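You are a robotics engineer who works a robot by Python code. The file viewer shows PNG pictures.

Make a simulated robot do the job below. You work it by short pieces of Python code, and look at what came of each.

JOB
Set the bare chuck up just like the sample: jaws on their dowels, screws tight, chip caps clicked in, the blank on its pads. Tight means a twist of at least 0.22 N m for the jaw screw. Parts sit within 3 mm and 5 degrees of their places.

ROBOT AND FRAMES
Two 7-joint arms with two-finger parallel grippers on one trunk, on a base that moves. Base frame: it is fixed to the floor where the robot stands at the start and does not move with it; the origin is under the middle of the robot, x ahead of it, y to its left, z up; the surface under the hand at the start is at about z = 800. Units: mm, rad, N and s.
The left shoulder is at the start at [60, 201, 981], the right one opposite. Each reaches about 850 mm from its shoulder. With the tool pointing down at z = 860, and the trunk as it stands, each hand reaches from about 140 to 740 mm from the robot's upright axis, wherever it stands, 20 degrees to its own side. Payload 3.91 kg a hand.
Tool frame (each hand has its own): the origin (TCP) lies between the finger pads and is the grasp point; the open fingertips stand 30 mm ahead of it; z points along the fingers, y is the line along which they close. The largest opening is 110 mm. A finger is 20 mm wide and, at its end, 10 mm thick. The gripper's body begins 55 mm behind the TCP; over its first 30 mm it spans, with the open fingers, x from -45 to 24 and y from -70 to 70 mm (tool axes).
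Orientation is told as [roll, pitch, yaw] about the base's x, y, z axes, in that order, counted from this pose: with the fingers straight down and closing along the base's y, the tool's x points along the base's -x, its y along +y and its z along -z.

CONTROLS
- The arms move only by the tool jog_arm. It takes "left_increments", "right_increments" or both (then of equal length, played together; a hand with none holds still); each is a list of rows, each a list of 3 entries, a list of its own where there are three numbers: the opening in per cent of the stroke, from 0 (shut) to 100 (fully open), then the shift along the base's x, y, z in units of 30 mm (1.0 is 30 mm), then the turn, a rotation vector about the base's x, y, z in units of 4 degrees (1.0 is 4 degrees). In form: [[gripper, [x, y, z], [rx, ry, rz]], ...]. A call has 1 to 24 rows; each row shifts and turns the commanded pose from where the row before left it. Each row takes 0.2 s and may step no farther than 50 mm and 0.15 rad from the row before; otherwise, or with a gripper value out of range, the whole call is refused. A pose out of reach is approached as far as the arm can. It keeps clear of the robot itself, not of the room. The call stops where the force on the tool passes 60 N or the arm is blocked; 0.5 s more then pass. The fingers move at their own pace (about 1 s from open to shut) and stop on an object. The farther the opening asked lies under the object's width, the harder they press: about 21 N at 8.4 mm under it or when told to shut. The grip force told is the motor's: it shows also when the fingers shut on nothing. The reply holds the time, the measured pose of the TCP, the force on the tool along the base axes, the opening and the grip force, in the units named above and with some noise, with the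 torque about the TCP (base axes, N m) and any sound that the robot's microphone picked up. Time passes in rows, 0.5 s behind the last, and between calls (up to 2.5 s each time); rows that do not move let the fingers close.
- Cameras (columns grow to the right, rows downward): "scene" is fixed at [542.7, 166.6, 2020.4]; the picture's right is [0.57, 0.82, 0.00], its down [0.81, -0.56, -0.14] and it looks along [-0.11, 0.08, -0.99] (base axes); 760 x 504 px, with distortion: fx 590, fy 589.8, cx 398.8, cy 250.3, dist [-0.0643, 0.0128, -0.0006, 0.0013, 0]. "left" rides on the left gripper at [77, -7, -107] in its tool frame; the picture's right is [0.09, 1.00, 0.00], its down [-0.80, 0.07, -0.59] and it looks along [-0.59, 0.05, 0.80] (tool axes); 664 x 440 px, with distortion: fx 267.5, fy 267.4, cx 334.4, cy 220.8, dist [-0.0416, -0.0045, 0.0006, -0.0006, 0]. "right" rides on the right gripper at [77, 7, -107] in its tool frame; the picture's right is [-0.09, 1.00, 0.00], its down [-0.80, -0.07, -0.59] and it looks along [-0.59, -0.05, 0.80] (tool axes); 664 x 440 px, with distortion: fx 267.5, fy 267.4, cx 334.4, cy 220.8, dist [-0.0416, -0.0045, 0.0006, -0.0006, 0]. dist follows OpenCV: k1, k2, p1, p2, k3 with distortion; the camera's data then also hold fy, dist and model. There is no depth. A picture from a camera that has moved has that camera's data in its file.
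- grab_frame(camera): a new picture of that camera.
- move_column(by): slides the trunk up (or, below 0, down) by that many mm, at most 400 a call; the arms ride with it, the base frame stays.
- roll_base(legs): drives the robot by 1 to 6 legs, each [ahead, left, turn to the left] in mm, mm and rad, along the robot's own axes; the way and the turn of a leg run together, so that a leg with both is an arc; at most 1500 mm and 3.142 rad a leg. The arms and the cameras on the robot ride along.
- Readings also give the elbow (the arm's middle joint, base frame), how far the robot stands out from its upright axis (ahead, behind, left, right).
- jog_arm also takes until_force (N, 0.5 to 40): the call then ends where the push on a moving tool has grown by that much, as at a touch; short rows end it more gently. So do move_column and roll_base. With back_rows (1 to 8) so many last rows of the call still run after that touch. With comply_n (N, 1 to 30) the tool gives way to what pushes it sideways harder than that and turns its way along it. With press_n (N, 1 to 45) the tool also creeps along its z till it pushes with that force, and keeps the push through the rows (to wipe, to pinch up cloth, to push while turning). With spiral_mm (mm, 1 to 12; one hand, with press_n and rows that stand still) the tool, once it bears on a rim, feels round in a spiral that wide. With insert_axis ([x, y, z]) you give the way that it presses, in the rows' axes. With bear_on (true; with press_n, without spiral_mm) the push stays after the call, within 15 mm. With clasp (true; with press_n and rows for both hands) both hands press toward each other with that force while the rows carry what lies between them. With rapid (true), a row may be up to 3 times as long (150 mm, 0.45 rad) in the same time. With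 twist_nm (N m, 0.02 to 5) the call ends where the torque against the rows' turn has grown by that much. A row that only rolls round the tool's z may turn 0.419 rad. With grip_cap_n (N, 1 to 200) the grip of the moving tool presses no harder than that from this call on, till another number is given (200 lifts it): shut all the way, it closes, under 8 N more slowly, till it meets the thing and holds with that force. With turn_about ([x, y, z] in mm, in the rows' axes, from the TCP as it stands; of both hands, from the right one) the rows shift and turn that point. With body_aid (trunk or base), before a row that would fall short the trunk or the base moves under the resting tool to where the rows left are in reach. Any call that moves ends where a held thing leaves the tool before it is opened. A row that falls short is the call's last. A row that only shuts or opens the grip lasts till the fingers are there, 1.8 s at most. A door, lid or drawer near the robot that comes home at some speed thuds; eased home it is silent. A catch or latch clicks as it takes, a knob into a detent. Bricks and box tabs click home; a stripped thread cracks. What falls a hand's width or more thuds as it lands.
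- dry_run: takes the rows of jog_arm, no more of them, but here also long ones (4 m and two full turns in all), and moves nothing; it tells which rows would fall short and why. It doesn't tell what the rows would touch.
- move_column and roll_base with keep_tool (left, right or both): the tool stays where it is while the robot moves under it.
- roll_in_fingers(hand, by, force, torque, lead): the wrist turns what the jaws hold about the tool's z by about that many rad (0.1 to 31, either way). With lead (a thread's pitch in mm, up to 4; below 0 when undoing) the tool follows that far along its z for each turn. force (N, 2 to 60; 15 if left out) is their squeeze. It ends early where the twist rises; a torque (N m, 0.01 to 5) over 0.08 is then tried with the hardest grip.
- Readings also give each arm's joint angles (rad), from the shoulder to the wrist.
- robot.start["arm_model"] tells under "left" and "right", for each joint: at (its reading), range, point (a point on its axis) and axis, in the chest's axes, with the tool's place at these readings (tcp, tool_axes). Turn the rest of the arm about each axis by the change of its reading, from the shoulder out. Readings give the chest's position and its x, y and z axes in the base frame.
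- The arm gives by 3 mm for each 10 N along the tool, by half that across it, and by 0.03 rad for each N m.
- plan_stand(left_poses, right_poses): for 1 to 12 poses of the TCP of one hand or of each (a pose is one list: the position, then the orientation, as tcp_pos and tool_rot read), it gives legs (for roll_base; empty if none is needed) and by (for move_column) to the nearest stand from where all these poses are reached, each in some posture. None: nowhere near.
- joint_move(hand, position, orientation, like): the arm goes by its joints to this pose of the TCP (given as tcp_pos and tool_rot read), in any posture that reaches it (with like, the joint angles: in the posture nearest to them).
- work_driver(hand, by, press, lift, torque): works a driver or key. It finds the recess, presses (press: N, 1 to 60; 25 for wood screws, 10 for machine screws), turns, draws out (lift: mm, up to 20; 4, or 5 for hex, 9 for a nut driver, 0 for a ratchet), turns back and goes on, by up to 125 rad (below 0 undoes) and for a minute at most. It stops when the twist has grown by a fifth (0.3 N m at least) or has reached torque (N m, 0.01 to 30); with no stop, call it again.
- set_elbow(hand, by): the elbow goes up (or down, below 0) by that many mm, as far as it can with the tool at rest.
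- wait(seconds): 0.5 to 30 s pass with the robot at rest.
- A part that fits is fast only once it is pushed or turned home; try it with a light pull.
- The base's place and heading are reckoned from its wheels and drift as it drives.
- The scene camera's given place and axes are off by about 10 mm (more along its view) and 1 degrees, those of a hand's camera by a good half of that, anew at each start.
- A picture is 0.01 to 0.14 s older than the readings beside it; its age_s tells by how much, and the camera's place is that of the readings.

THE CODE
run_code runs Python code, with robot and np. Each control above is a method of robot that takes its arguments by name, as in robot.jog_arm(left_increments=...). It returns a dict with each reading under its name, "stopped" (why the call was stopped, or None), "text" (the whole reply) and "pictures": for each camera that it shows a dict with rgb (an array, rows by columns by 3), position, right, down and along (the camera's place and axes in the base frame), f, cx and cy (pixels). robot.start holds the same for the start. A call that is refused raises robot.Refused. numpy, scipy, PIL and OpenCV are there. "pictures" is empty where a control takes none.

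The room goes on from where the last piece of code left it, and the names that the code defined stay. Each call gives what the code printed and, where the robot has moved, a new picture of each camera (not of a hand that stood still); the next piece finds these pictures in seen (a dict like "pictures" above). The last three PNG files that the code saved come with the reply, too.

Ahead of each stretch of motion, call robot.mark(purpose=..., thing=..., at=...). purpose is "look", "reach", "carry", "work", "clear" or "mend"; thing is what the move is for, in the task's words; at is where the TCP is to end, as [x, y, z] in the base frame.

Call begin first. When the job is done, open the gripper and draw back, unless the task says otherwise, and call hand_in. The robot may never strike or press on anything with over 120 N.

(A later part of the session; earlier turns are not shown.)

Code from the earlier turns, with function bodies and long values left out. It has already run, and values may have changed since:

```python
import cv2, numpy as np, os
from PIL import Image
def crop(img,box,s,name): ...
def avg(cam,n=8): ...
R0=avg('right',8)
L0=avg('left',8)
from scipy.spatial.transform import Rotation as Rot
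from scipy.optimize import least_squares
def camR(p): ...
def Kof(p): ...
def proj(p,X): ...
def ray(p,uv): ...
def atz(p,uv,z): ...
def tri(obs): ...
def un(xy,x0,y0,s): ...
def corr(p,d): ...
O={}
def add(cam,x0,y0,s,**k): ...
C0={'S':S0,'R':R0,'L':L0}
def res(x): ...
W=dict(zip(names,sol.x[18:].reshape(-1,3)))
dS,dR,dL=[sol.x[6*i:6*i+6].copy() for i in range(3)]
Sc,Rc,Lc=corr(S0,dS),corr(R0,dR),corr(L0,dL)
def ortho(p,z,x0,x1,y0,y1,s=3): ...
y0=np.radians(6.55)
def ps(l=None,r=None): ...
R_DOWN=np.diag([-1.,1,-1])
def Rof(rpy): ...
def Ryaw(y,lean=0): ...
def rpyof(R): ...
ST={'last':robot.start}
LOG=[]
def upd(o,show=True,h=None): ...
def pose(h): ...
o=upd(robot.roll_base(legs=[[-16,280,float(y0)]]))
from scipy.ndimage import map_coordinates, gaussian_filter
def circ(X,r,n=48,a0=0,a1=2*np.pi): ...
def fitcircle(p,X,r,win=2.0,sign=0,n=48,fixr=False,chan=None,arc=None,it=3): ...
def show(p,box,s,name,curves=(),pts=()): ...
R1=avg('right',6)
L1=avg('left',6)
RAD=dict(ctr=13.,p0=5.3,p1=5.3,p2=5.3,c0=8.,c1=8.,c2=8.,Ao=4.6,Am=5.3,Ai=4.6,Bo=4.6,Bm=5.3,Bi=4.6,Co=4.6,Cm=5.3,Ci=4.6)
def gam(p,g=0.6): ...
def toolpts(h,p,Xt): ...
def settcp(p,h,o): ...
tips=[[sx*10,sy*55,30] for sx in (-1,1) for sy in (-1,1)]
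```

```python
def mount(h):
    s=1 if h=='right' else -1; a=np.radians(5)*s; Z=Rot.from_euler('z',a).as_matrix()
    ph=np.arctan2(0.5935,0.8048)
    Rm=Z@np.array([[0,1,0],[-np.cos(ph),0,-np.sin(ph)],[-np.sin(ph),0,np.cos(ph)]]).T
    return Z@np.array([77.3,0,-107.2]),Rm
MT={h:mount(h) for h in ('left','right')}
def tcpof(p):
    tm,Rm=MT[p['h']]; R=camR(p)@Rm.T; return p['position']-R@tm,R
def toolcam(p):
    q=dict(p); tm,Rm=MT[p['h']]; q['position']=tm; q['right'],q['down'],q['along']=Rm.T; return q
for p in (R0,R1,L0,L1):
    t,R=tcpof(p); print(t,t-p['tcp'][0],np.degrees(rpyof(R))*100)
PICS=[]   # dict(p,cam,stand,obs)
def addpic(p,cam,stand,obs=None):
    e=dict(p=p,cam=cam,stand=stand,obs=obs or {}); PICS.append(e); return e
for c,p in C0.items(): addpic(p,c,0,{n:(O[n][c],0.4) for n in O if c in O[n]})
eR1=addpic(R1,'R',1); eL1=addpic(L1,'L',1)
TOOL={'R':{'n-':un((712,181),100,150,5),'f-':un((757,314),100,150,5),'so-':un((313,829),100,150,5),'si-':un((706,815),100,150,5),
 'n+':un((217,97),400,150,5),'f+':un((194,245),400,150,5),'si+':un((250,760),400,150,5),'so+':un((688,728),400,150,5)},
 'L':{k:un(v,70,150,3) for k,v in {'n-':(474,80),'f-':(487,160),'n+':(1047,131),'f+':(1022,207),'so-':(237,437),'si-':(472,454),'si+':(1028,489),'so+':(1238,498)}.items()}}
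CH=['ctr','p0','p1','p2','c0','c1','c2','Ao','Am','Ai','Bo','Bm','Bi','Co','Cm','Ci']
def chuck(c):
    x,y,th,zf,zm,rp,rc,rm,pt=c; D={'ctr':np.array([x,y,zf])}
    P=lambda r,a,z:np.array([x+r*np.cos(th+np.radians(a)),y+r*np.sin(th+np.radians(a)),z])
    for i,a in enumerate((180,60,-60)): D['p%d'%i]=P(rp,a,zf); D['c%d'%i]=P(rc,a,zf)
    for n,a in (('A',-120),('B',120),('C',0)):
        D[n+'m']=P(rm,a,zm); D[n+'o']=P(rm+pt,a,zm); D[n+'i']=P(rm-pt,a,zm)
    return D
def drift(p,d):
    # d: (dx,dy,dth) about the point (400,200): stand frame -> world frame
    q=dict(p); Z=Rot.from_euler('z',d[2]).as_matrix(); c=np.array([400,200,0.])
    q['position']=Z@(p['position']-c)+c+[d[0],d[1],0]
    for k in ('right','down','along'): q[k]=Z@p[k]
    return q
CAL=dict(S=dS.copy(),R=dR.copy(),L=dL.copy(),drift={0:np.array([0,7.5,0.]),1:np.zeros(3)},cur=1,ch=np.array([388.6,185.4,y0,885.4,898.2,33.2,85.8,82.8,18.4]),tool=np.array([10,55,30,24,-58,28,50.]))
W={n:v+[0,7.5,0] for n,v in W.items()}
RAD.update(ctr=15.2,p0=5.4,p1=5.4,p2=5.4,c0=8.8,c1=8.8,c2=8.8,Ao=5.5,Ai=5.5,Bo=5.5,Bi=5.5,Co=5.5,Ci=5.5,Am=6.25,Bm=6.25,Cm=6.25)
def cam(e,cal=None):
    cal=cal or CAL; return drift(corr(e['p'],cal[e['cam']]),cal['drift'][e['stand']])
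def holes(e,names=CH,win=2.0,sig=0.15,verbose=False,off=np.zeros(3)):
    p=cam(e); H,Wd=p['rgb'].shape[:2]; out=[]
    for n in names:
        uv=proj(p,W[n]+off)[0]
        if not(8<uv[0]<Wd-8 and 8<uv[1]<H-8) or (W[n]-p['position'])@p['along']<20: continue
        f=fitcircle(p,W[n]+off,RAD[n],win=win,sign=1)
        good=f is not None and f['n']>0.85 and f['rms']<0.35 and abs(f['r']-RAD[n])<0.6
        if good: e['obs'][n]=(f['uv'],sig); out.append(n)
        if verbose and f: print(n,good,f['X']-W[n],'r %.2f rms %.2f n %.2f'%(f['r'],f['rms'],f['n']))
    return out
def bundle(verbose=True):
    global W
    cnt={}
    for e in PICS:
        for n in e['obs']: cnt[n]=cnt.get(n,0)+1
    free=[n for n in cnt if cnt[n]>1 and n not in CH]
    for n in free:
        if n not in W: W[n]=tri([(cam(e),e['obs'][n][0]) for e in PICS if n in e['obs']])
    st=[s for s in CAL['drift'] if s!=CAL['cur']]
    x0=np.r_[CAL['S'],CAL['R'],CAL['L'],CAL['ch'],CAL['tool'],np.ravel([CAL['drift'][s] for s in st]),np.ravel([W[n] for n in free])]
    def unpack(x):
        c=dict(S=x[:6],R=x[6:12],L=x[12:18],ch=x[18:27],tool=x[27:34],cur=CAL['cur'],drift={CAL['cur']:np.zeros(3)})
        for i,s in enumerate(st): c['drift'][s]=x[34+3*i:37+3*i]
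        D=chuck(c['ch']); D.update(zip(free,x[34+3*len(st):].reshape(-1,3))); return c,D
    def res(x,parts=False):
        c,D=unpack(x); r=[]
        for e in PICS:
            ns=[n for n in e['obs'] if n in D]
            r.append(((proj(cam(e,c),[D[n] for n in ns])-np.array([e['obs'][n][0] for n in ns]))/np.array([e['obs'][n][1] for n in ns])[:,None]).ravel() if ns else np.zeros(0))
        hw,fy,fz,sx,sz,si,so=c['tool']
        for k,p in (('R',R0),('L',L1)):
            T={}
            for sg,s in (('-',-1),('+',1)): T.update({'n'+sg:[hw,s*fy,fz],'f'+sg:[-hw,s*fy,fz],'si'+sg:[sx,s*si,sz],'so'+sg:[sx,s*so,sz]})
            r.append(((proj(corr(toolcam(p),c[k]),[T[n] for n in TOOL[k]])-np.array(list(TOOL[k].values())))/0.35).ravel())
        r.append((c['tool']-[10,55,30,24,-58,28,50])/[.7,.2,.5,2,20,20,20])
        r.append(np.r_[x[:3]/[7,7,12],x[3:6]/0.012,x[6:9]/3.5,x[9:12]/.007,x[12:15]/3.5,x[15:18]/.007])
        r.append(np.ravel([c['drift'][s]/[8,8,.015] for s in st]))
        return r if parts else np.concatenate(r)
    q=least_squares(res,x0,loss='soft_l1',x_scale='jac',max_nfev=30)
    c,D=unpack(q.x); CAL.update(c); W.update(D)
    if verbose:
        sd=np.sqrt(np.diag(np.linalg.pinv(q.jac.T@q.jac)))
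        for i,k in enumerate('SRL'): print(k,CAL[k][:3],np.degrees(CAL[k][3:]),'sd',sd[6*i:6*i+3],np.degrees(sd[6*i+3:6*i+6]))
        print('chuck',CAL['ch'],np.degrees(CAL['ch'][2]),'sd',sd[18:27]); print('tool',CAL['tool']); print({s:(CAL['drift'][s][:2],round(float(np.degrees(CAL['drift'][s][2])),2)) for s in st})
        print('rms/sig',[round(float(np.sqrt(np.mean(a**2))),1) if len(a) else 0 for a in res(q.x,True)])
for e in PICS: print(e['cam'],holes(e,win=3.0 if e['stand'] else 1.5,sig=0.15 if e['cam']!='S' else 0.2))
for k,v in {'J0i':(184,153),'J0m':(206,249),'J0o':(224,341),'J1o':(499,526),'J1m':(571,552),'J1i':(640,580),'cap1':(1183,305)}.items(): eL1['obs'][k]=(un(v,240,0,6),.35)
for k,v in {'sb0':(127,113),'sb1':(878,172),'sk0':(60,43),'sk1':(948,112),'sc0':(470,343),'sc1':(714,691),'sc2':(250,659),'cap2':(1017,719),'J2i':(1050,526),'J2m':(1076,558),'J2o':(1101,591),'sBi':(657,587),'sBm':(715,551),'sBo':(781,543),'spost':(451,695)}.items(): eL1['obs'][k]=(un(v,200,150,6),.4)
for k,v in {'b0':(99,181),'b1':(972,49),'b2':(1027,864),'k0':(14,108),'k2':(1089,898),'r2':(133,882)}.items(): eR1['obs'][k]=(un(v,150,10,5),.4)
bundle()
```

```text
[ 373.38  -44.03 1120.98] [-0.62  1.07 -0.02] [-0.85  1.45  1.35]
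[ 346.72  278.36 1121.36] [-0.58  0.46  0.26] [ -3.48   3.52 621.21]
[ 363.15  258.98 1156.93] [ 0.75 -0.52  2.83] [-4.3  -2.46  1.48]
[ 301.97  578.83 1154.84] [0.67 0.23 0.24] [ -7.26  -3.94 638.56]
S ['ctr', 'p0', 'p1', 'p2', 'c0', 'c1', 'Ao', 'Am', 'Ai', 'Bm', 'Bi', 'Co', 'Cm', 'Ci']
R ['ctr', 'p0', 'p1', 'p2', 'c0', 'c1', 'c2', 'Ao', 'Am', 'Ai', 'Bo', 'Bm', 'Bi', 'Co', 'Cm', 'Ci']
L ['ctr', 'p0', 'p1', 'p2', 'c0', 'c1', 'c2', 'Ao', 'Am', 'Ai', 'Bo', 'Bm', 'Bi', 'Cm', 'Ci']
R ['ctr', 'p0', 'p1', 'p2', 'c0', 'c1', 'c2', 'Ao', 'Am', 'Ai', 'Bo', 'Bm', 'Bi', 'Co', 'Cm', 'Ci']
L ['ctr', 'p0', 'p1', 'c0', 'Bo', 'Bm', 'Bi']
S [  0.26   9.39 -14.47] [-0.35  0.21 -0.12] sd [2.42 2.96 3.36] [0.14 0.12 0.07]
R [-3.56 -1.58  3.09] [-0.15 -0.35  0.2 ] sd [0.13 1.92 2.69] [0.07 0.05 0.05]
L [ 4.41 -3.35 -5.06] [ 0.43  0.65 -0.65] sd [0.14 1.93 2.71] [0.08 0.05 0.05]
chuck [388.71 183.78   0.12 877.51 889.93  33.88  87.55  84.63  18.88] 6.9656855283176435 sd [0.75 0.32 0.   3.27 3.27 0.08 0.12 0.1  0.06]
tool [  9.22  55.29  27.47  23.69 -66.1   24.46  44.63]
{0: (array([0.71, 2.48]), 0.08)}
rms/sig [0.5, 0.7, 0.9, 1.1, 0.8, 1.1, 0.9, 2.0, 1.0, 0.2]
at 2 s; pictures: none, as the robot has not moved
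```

```python
CMD={}
def meas(h):
    t,R=pose(h); return t,R
def setcmd(h,t,R): CMD[h]=dict(t=np.array(t,float),R=R.copy(),g=CMD.get(h,{}).get('g',100.))
for h,p in (('left',L1),('right',R1)):
    t,R=tcpof(p); setcmd(h,(t+p['tcp'][0])/2,Ryaw(np.radians(6.28))); CMD[h]['yl']=(np.radians(6.28),0.)
def polyline(P,rad):
    P=[np.array(a,float) for a in P]; out=[P[0]]; key=[0]
    for i in range(1,len(P)-1):
        a,b,c=P[i-1],P[i],P[i+1]; la,lc=np.linalg.norm((b-a)[:3]),np.linalg.norm((c-b)[:3])
        ra=min(rad,la*(0.5 if i>1 else 0.7))/max(la,1e-6); rc=min(rad,lc*(0.5 if i<len(P)-2 else 0.7))/max(lc,1e-6)
        s,e=b+(a-b)*ra,b+(c-b)*rc
        for u in np.linspace(0,1,15): out.append((1-u)**2*s+2*u*(1-u)*b+u*u*e)
    out.append(P[-1]); return np.array(out)
def plan(h,wps,speed=42,rad=50,n=None):
    """wps: (x,y,z[,yaw[,lean[,opening mm]]]); None keeps the last value"""
    c=CMD[h]; cur=[*c['t'],*c['yl'],c['g']*1.1]; P=[cur]
    for w in wps:
        w=list(w)+[None]*(6-len(w)); cur=[cur[i] if w[i] is None else w[i] for i in range(6)]; P.append(cur)
    D=polyline(P,rad); d=np.diff(D,axis=0)
    ds=np.maximum(np.linalg.norm(d[:,:3],axis=1),np.hypot(d[:,3],d[:,4])*speed/0.135)+1e-9; S=np.r_[0,np.cumsum(ds)]
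    def prof(N):
        v=np.ones(N); k=np.arange(N); v=np.minimum(v,np.minimum((k+1)/2.5,(N-k)/3.0)); return v/v.sum()
    N=2
    while prof(N).max()*S[-1]>speed: N+=1
    N=max(N,n or 0); s=np.cumsum(prof(N))*S[-1]
    return np.stack([np.interp(s,S,D[:,i]) for i in range(6)],1)
def rowsof(h,Q):
    c=CMD[h]; t,R=c['t'],c['R']; err=Rot.from_matrix(R@Ryaw(*c['yl']).T).as_rotvec(); rows=[]
    for i,q in enumerate(Q):
        R2=Rot.from_rotvec(err*(1-(i+1)/len(Q))).as_matrix()@Ryaw(q[3],q[4])
        rows.append([float(np.clip(q[5]/1.1,0,100)),((q[:3]-t)/30).tolist(),(np.degrees(Rot.from_matrix(R2@R.T).as_rotvec())/4).tolist()]); t,R=q[:3],R2
    return rows
def resync(h,o=None):
    t,R=pose(h); c=CMD[h]; c['t']=t; c['R']=R
def go(right=None,left=None,speed=42,rad=50,dry=False,show=True,**kw):
    Wp={h:w for h,w in (('left',left),('right',right)) if w}
    N=max(len(plan(h,w,speed,rad)) for h,w in Wp.items())
    Q={h:plan(h,w,speed,rad,N) for h,w in Wp.items()}; rows={h:rowsof(h,Q[h]) for h in Q}
    if dry:
        k=int(np.ceil(N/24)); a={}
        for h in Q:
            idx=sorted(set(list(range(k-1,N,k))+[N-1]))[-24:]; a[h+'_increments']=rowsof(h,Q[h][idx])
        print(N,'rows;',robot.dry_run(**a)['text']); return
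    nc=int(np.ceil(N/24)); cut=np.linspace(0,N,nc+1).round().astype(int)
    for a,b in zip(cut[:-1],cut[1:]):
        o=robot.jog_arm(**{h+'_increments':rows[h][a:b] for h in Q},**kw); upd(o,False)
        for h in Q:
            q=Q[h][b-1]; CMD[h].update(t=q[:3].copy(),R=Ryaw(q[3],q[4]),yl=(q[3],q[4]),g=rows[h][b-1][0])
            if o['stopped']: resync(h)
        if o['stopped']: break
    if show:
        LOG.pop(); upd(o,True,None if len(Q)>1 else list(Q)[0])
        for h in Q: print('   meas-cmd',pose(h)[0]-CMD[h]['t'],np.degrees(Rot.from_matrix(pose(h)[1]@CMD[h]['R'].T).as_rotvec()))
    return o
def snap(h,n=4):
    p=avg(h,n); settcp(p,h,ST['last']); t,R=tcpof(p)
    print('   cam-cmd',t-CMD[h]['t'],np.degrees(Rot.from_matrix(R@CMD[h]['R'].T).as_rotvec())); return p
for n in ('d0','d1','d2','q0','s0'): print(n,W[n])
YT=np.radians(6.8)
tgt=W['d2']+[0,0,95]
go(right=[(380,40,1090,YT,0,50),(*tgt,YT,0,26)],dry=True)
robot.mark(purpose='reach',thing='first dowel',at=(W['d2']+[0,0,16]).tolist())
o=go(right=[(400,20,1075,YT,0,50),(*tgt,YT,0,26)],rad=150)
print(o['pictures'].keys(), o['pictures']['right']['position'])
R2=snap('right'); print(R2['position'])
```

```text
d0 [ 455.9  -243.7   847.38]
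d1 [ 451.11 -202.14  847.78]
d2 [ 445.97 -160.92  847.7 ]
q0 [ 440.65 -119.04  842.88]
s0 [ 505.86 -237.42  851.77]
14 rows; every row is in reach
t=5.9 stopped: None ["right joints allow a turn about the tool's z of: [4.363, -2.618]"]
   right [ 445.1 -162.8  941.4] [0.   0.06 6.47] F [-0.5, 0.3, -0.7] T [0.02, 0.0, 0.02] w 30.6 g 0.1 q [ 0.19  0.38 -0.49  1.42 -0.12  1.18 -0.6 ]
   meas-cmd [-0.87 -1.88 -1.3 ] [-0.01  0.06 -0.33]
Traceback (most recent call last):
  File "code12", line 66, in <module>
    print(o['pictures'].keys(), o['pictures']['right']['position'])
                                ~~~~~~~~~~~~~^^^^^^^^^
KeyError: 'right'
at 6 s; pictures: scene, right
```

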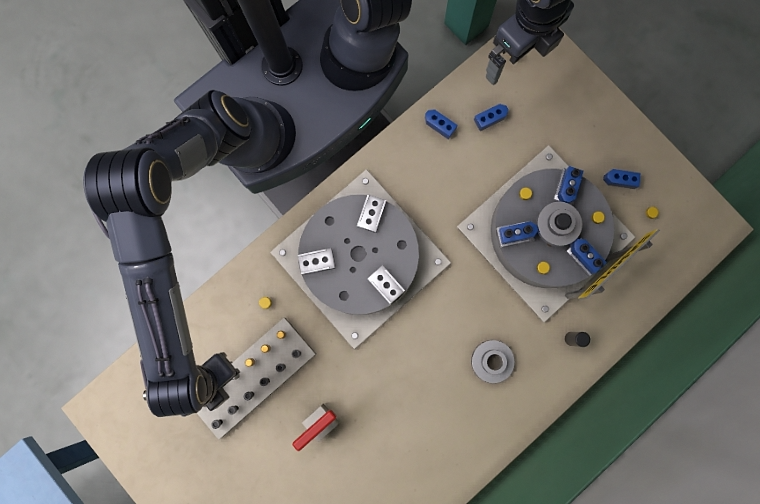

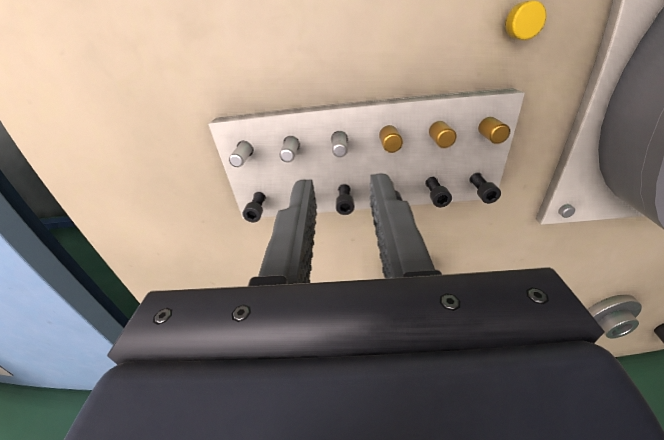

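```python
print(seen['right']['position'],seen['right']['age_s'])
R2=snap('right'); print(R2['position'])
print(open('now.json').read()[:1500])
eR2=addpic(R2,'R',1)
RK=['d0','d1','d2','q0','q1','q2','s0','s1','s2','s3','s4','s5','r0','r1','r2','cap0','b3','k3']
show(cam(eR2),(200,100,420,240),6,'a.png',pts=[W[n] for n in RK])
show(cam(eR2),(400,0,620,240),5,'b.png',pts=[W[n] for n in RK])
show(cam(eR2),(570,280,664,370),8,'c.png')
```

```text
[ 367.  -164.7 1048.9] 0.03
   cam-cmd [-1.99 -1.8  -1.21] [-0.08  0.15 -0.22]
[ 367.  -164.7 1048.9]
{"scene": "pics/079_scene", "right": "pics/079_right", "left": "pics/079_left"}
at 6 s; pictures: a.png, b.png, c.png
```

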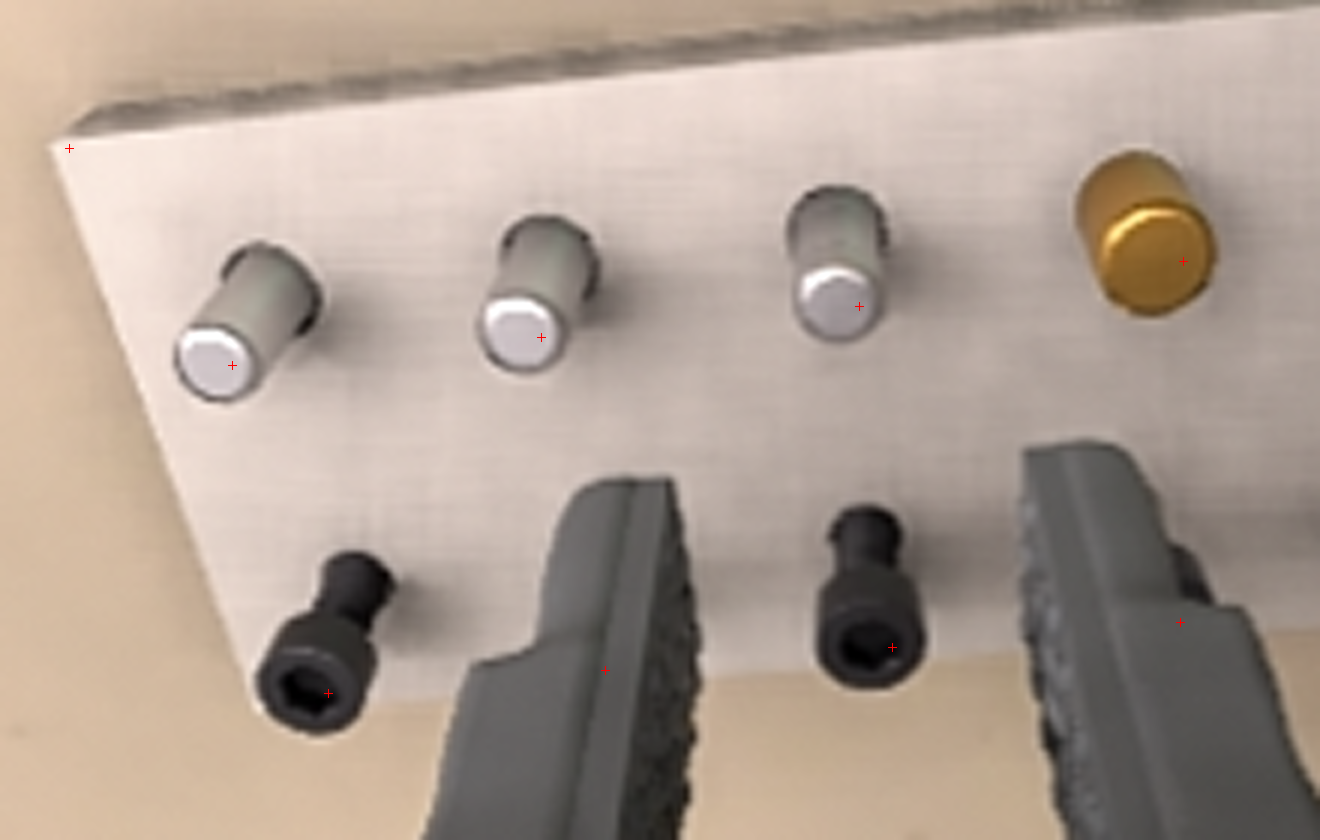

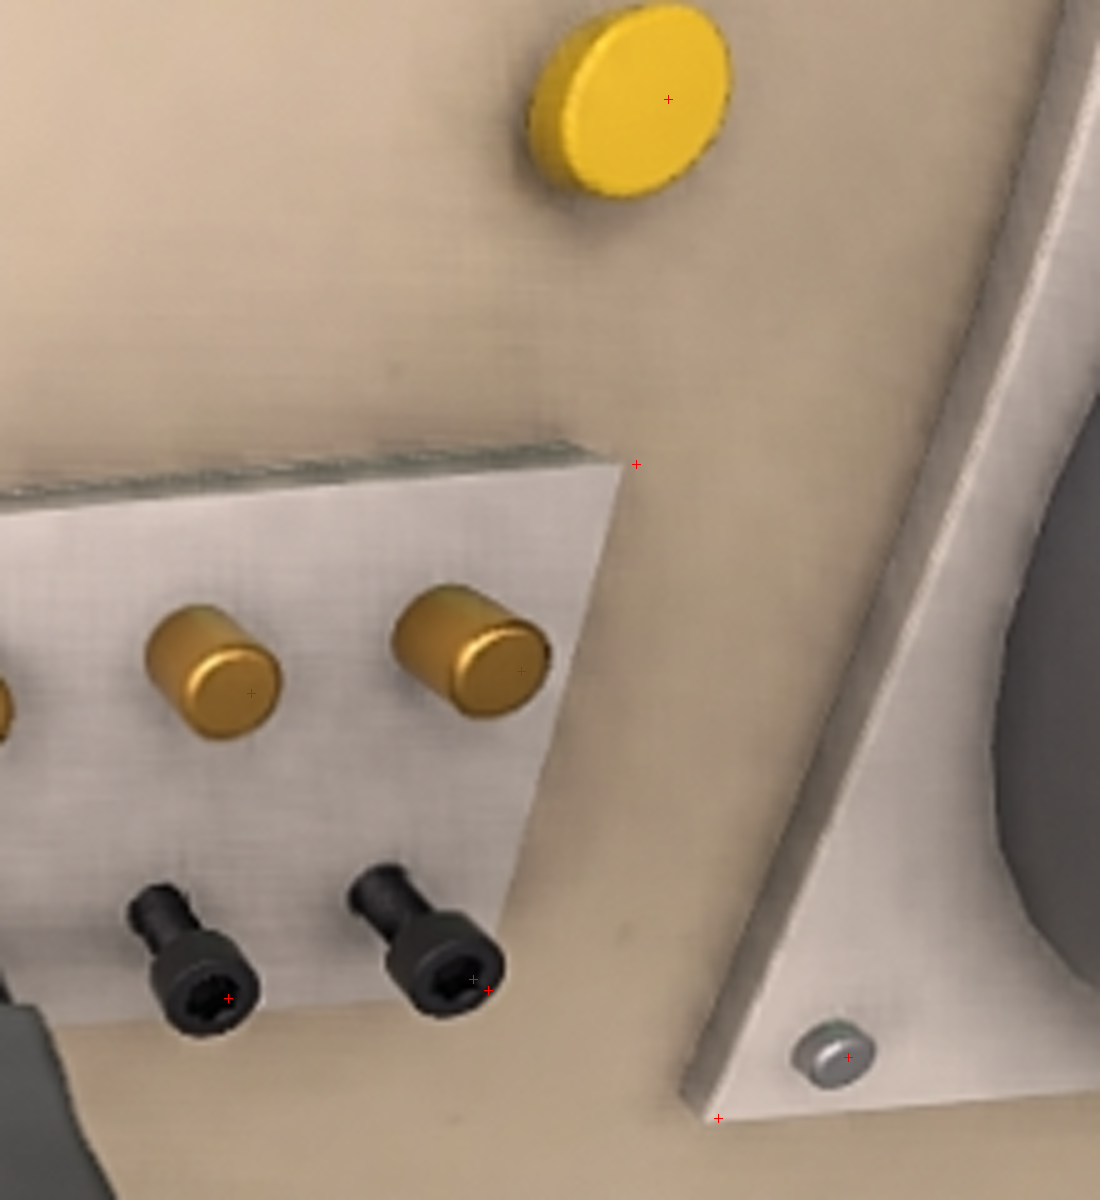

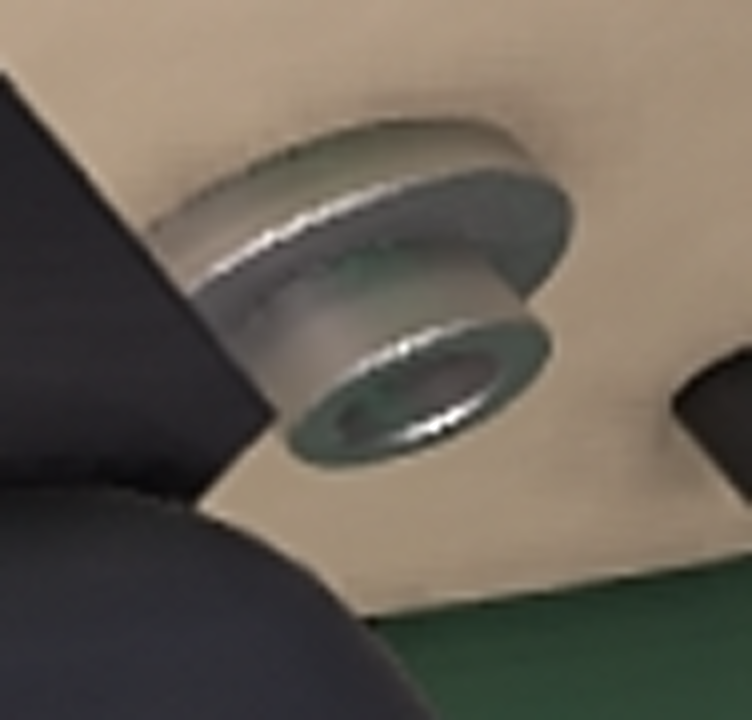

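```python
for k,v in {'d0':(215,363),'d1':(522,333),'d2':(839,303),'q0':(1156,260),'s0':(311,688),'s2':(871,644),'r0':(49,146),'r3':(255,712)}.items(): eR2['obs'][k]=(un(v,200,100,6),.3)
for k,v in {'q1':(234,694),'q2':(502,670),'s4':(209,996),'s5':(455,980),'r1':(621,465),'cap0':(650,100),'b3':(840,1060),'k3':(708,1122)}.items(): eR2['obs'][k]=(un(v,400,0,5),.3)
eR2['obs']['blank']=(un((419,394),570,280,8),.4)
def fuse(p):
    """mean of the pose read with the picture and the TCP reading"""
    t,R=tcpof(p); t2,R2_=p['tcp']; R3=Rot.from_rotvec(0.5*Rot.from_matrix(R2_@R.T).as_rotvec()).as_matrix()@R; t3=(t+t2)/2
    return withtcp(p,t3,R3)
def withtcp(p,t,R):
    tm,Rm=MT[p['h']]; q=dict(p); q['position']=t+R@tm; q['right'],q['down'],q['along']=(R@Rm).T; return q
def cam(e,cal=None,nz=None):
    cal=cal or CAL; p=e['p']
    if e['cam']!='S':
        if 'base' not in e: e['base']=tcpof(fuse(p))
        nz=e.get('nz',np.zeros(6)) if nz is None else nz
        p=withtcp(p,e['base'][0]+nz[:3],Rot.from_rotvec(nz[3:]).as_matrix()@e['base'][1])
    return drift(corr(p,cal[e['cam']]),cal['drift'][e['stand']])
from scipy.sparse import lil_matrix
TOOLOBS=[('R',110.,TOOL['R']),('L',110.,TOOL['L'])]
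EXTRA=[]  # (function of cal,D) -> residuals
def bundle(verbose=True,nfev=40):
    cnt={}
    for e in PICS:
        for n in e['obs']: cnt[n]=cnt.get(n,0)+1
    free=[n for n in cnt if cnt[n]>1 and n not in CH]
    for n in free:
        if n not in W: W[n]=tri([(cam(e),e['obs'][n][0]) for e in PICS if n in e['obs']])
    st=[s for s in CAL['drift'] if s!=CAL['cur']]; HP=[e for e in PICS if e['cam']!='S']
    x0=np.r_[CAL['S'],CAL['R'],CAL['L'],CAL['ch'],CAL['tool'],np.ravel([CAL['drift'][s] for s in st]),np.ravel([e.get('nz',np.zeros(6)) for e in HP]),np.ravel([W[n] for n in free])]
    i1=34+3*len(st); i2=i1+6*len(HP); idx={id(e):i for i,e in enumerate(HP)}
    def unpack(x):
        c=dict(S=x[:6],R=x[6:12],L=x[12:18],ch=x[18:27],tool=x[27:34],cur=CAL['cur'],drift={CAL['cur']:np.zeros(3)})
        for i,s in enumerate(st): c['drift'][s]=x[34+3*i:37+3*i]
        D=chuck(c['ch']); D.update(zip(free,x[i2:].reshape(-1,3))); return c,D,x[i1:i2].reshape(-1,6)
    rob=lambda r:r/(1+(r/2)**2)**.25
    def res(x,parts=False):
        c,D,NZ=unpack(x); r=[]
        for e in PICS:
            ns=[n for n in e['obs'] if n in D]
            r.append(rob(((proj(cam(e,c,NZ[idx[id(e)]] if id(e) in idx else None),[D[n] for n in ns])-np.array([e['obs'][n][0] for n in ns]))/np.array([e['obs'][n][1] for n in ns])[:,None]).ravel()) if ns else np.zeros(0))
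        hw,fy,fz,sx,sz,si,so=c['tool']
        for k,w,ob in TOOLOBS:
            T={}; f=fy-55+w/2
            for sg,s in (('-',-1),('+',1)): T.update({'n'+sg:[hw,s*f,fz],'f'+sg:[-hw,s*f,fz],'si'+sg:[sx,s*si,sz],'so'+sg:[sx,s*so,sz]})
            r.append(((proj(corr(toolcam(R0 if k=='R' else L0),c[k]),[T[n] for n in ob])-np.array(list(ob.values())))/0.35).ravel())
        r.append((c['tool']-[10,55,29.7,24,-62,25,45])/[.7,.3,.6,2,20,20,20])
        r.append(np.r_[x[:3]/[7,7,14],x[3:6]/0.012,x[6:9]/3.5,x[9:12]/.007,x[12:15]/3.5,x[15:18]/.007])
        r.append(np.ravel([c['drift'][s]/[8,8,.015] for s in st]))
        r.append((NZ/[.6,.6,.6,.0012,.0012,.0012]).ravel())
        for f in EXTRA: r.append(np.atleast_1d(f(c,D)))
        return r if parts else np.concatenate(r)
    q=least_squares(res,x0,x_scale='jac',max_nfev=nfev,ftol=1e-6)
    c,D,NZ=unpack(q.x); CAL.update(c); W.update(D)
    for e,n in zip(HP,NZ): e['nz']=n
    if verbose:
        sd=np.sqrt(np.diag(np.linalg.pinv(q.jac.T@q.jac,1e-18)))
        for i,k in enumerate('SRL'): print(k,CAL[k][:3],np.degrees(CAL[k][3:]),'sd',sd[6*i:6*i+3],np.degrees(sd[6*i+3:6*i+6]))
        print('chuck',CAL['ch'],np.degrees(CAL['ch'][2]),'sd',sd[18:27]); print('tool',CAL['tool']); print({s:(CAL['drift'][s][:2],round(float(np.degrees(CAL['drift'][s][2])),2)) for s in st})
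        print('nfev',q.nfev,'rms/sig',[round(float(np.sqrt(np.mean(a**2))),1) if len(a) else 0 for a in res(q.x,True)])
        print('nz last',np.c_[NZ[-4:,:3],np.degrees(NZ[-4:,3:])])
bundle()
for n in RK+['blank']: print(n,W[n])
show(cam(eR1),(10,80,190,210),7,'a.png',pts=[W[n] for n in RK])
pt=corr(toolcam(R0),CAL['R'])
print(atz(pt,[un((671,479),200,100,6),un((1024,450),200,100,6)],CAL['tool'][2]))
```

```text
S [  3.17   8.04 -14.58] [-0.44  0.14 -0.25] sd [2.37 2.57 1.37] [0.13 0.11 0.07]
R [-3.74 -2.99  5.31] [-0.15 -0.24  0.09] sd [0.13 0.4  0.89] [0.07 0.05 0.04]
L [ 4.19 -5.14 -2.91] [ 0.2   0.75 -0.64] sd [0.14 0.41 0.93] [0.08 0.06 0.05]
chuck [389.66 183.27   0.12 873.56 886.05  33.96  87.82  84.9   18.95] 7.027927122156828 sd [0.61 0.43 0.   1.03 1.02 0.07 0.12 0.11 0.05]
tool [  9.18  55.13  29.52  23.06 -63.13  24.7   45.04]
{0: (array([1.01, 1.2 ]), -0.01)}
nfev 12 rms/sig [0.4, 0.5, 0.5, 0.6, 0.4, 0.2, 0.7, 0.6, 0.5, 1.0, 0.1, 0.5]
nz last [[-0.33 -0.23 -0.03  0.02  0.04  0.04]
 [-0.14  0.05  0.27 -0.01 -0.02  0.04]
 [ 0.08 -0.24  0.43 -0.04  0.   -0.02]
 [ 0.06  0.18 -0.92  0.01 -0.   -0.02]]
d0 [ 457.88 -246.76  840.73]
d1 [ 452.83 -204.94  840.99]
d2 [ 447.62 -163.21  841.37]
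q0 [ 442.56 -121.47  836.15]
q1 [437.21 -79.68 836.98]
q2 [431.72 -38.26 837.21]
s0 [ 508.05 -240.55  845.14]
s1 [ 502.98 -198.65  845.55]
s2 [ 497.73 -156.85  845.88]
s3 [ 492.52 -115.12  845.84]
s4 [487.39 -73.56 845.53]
s5 [482.2  -31.89 846.5 ]
r0 [ 437.33 -274.78  813.6 ]
r1 [404.96 -15.82 813.54]
r2 [503.39  -4.35 813.92]
cap0 [356.35 -32.05 815.49]
b3 [517.43  82.83 814.87]
k3 [539.29  67.56 808.26]
blank [721.78 286.4  831.12]
[[  9.28 -16.13  29.52]
 [  9.35  15.93  29.52]]
at 6 s; pictures: a.png
```

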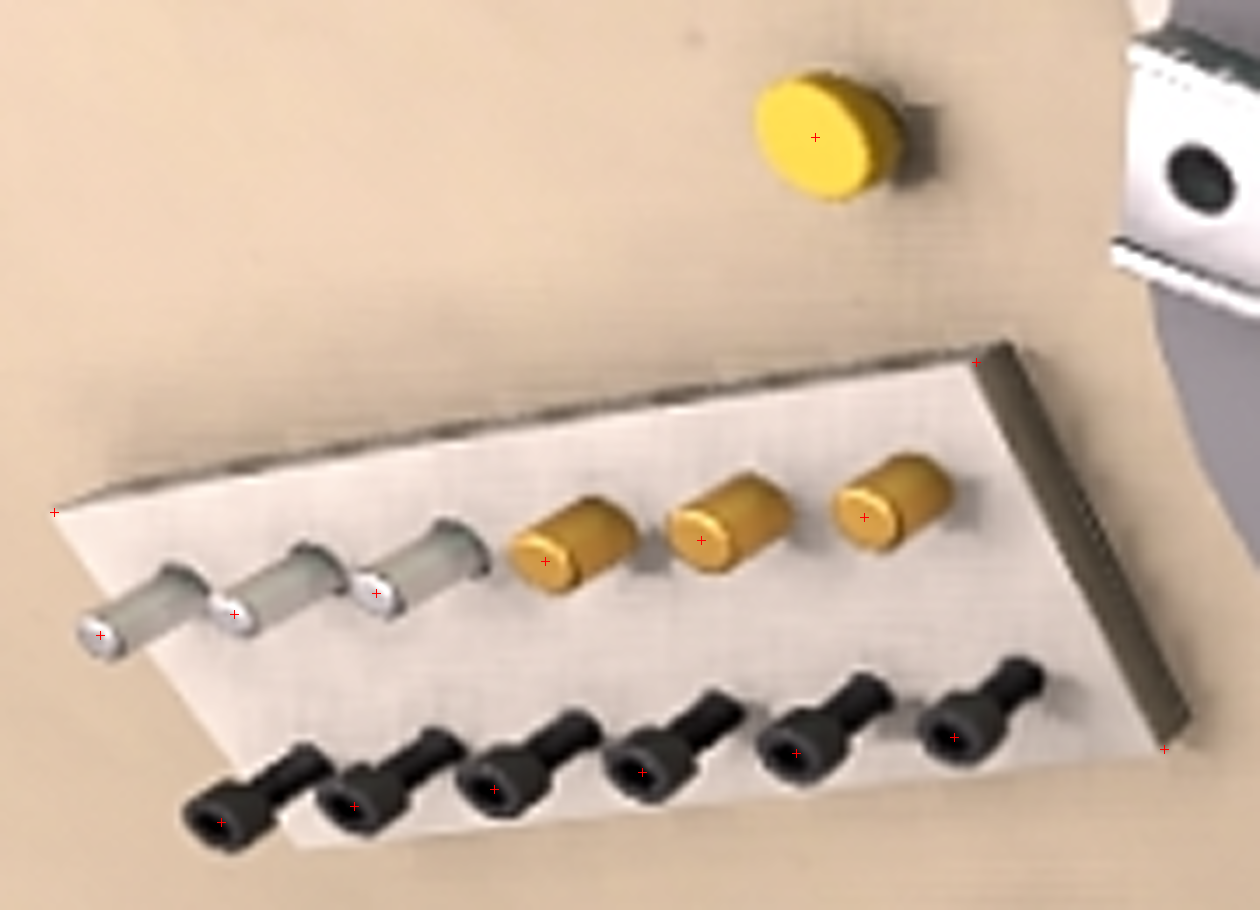

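```python
for k,v in {'d0':(100,638),'d1':(232,616),'d2':(374,594),'q0':(542,562),'q1':(698,541),'q2':(862,518),'s0':(219,823),'s1':(353,807),'s2':(493,791),'s3':(640,773),'s4':(794,755),'s5':(953,737),'r0':(52,510),'r1':(973,361),'r3':(300,850),'cap0':(812,136)}.items(): eR1['obs'][k]=(un(v,10,80,7),.4)
bundle(False)
def actual(e):
    return e['base'][0]+e.get('nz',np.zeros(6))[:3]
print(W['d2'],actual(eR2)-CMD['right']['t'])
YT=np.radians(7.0)
off=actual(eR2)-CMD['right']['t']
g=W['d2']+[0,0,13]
o=go(right=[(*(g-off+[0,0,45]),YT+0.004,0,24),(*(g-off),None,0,24)],speed=25,rad=20)
R3=snap('right'); eR3=addpic(R3,'R',1)
print(tcpof(fuse(R3))[0]-g)
show(cam(eR3),(230,80,450,260),6,'a.png',pts=[W[n] for n in RK],curves=[circ(W['d2'],6),circ([*W['d2'][:2],813.7],6.5)])
```

```text
[ 447.6  -163.18  841.52] [-1.38 -1.64 -2.06]
t=8.4 stopped: None ["right joints allow a turn about the tool's z of: [4.363, -2.618]"]
   right [ 448.4 -163.1  857.2] [-0.17  0.11  7.05] F [-0.2, 0.4, -0.5] T [-0.02, -0.01, 0.0] w 23.9 g 0.1 q [ 0.24  0.52 -0.5   1.51 -0.05  0.95 -0.65]
   meas-cmd [-0.58 -1.57  0.63] [-0.18  0.09 -0.18]
   cam-cmd [-1.8  -2.02  0.79] [-0.22  0.09 -0.26]
[ 0.19 -0.15  2.77]
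at 8 s; pictures: scene, right, a.png
```

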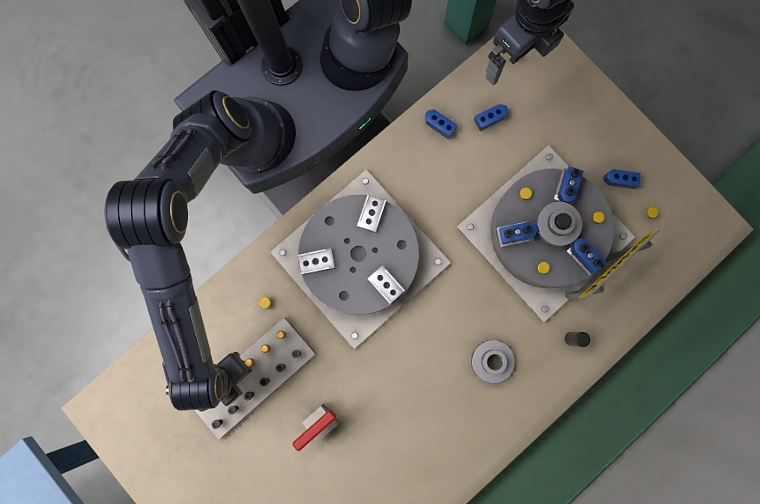

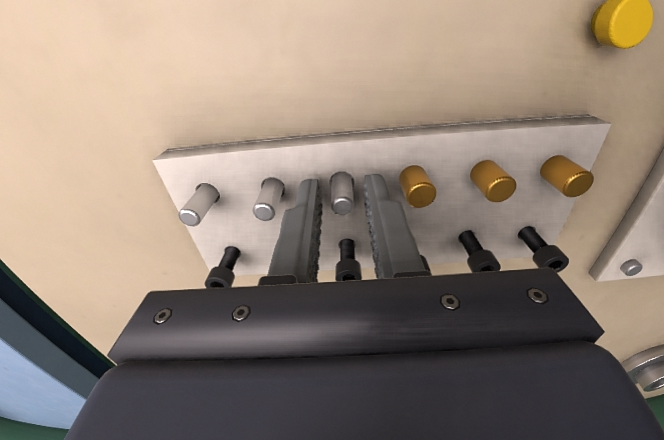

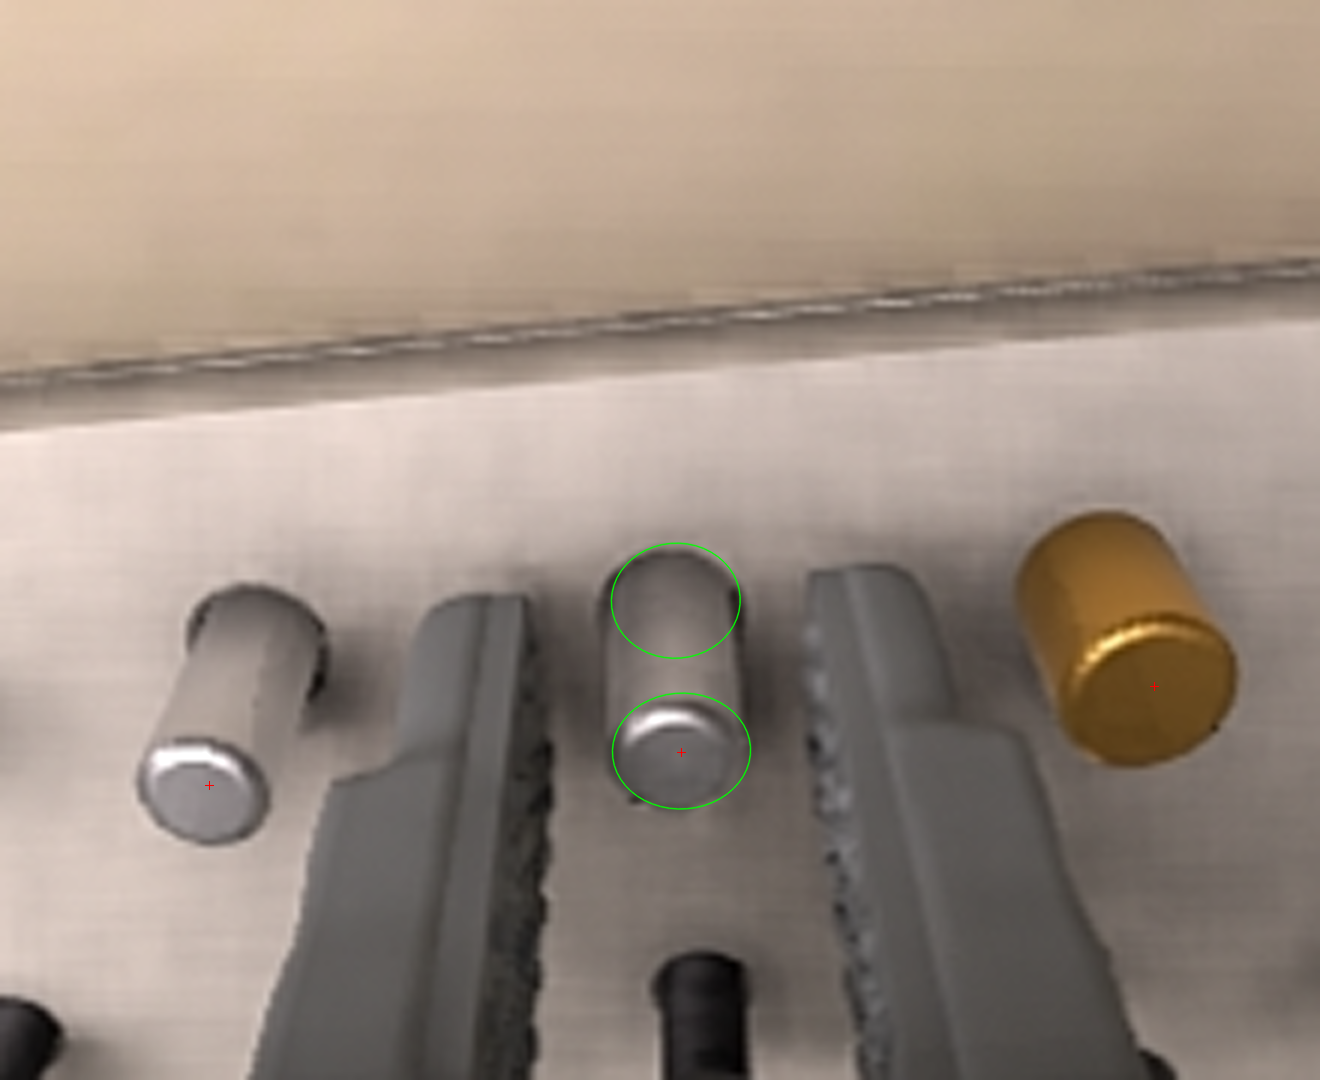

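```python
for k,v in {'d1':(204,790),'d2':(677,756),'q0':(1150,692)}.items(): eR3['obs'][k]=(un(v,230,80,6),.3)
def grip(h,w,n=1,pre=None,**kw):
    rows=[]
    if pre is not None:
        rows.append([CMD[h]['g'],(np.array(pre)/30).tolist(),[0,0,0]]); CMD[h]['t']=CMD[h]['t']+pre
    rows+=[[float(w/1.1),[0,0,0],[0,0,0]]]*n; CMD[h]['g']=w/1.1
    o=upd(robot.jog_arm(**{h+'_increments':rows},**kw),True,h)
    if o['stopped']: resync(h)
    return o
o=grip('right',0,pre=[0,0,-2.5])
G=snap('right')
if 8<o['right_gripper_width']<13:
    t=CMD['right']['t']; off=np.array([-1.3,-1.7,0]); a=W['Am']-off
    robot.mark(purpose='carry',thing='first dowel',at=[*W['Am'][:2],925.])
    go(right=[(t[0],t[1],915),(410,-20,990),(a[0],a[1],985),(a[0],a[1],950)],rad=45)
    R4=snap('right'); eR4=addpic(R4,'R',1); print(holes(eR4,win=3,verbose=True))
    show(cam(eR4),(230,80,450,260),6,'a.png',curves=[circ(W[n],RAD[n]) for n in ('Ao','Am','Ai')])
```

```text
t=9.3 stopped: None ["right joints allow a turn about the tool's z of: [4.363, -2.618]"]
   right [ 447.  -164.   856.5] [-0.11  0.23  7.05] F [-0.8, -0.9, -0.1] T [0.0, 0.03, 0.0] w 10.7 g 20.9 q [ 0.25  0.52 -0.5   1.51 -0.05  0.95 -0.65]
   cam-cmd [-1.82 -2.35  2.18] [-0.23  0.1  -0.27]
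t=11.9 stopped: None ["right joints allow a turn about the tool's z of: [2.793, -3.316]"]
   right [356.9 106.1 950.6] [-0.17  0.23  7.05] F [-0.1, 0.1, -0.5] T [-0.03, 0.0, -0.03] w 10.7 g 20.4 q [-0.42  0.13 -0.29  2.   -0.35  1.09  0.29]
   meas-cmd [-0.93 -0.76  0.6 ] [-0.2   0.21 -0.18]
   cam-cmd [-3.25 -0.26  1.3 ] [-0.27  0.14 -0.14]
ctr True [-0.6  -0.06  0.  ] r 15.40 rms 0.31 n 0.96
p0 True [-0.6   0.02  0.  ] r 5.39 rms 0.22 n 1.00
p1 False [-0.47 -0.13  0.  ] r 5.37 rms 0.37 n 1.00
p2 True [-0.44 -0.03  0.  ] r 5.35 rms 0.32 n 1.00
c0 True [-0.23 -0.42  0.  ] r 9.15 rms 0.31 n 0.98
c1 False [-0.49 -0.01  0.  ] r 8.81 rms 0.38 n 1.00
c2 True [-0.53  0.2   0.  ] r 8.87 rms 0.17 n 1.00
Ao False [-0.08  0.14  0.  ] r 5.84 rms 0.36 n 1.00
Am False [-0.05  0.13  0.  ] r 6.63 rms 0.44 n 0.71
Ai False [-0.53  0.31  0.  ] r 5.24 rms 0.27 n 0.56
Bo False [-0.48 -0.53  0.  ] r 5.47 rms 0.40 n 0.96
Bm False [-0.44 -0.46  0.  ] r 6.33 rms 0.39 n 1.00
Bi False [-0.24  0.12  0.  ] r 6.11 rms 0.48 n 0.90
Ci False [-0.92 -0.18  0.  ] r 5.31 rms 0.55 n 0.96
['ctr', 'p0', 'p2', 'c0', 'c2']
at 12 s; pictures: scene, right, a.png
```

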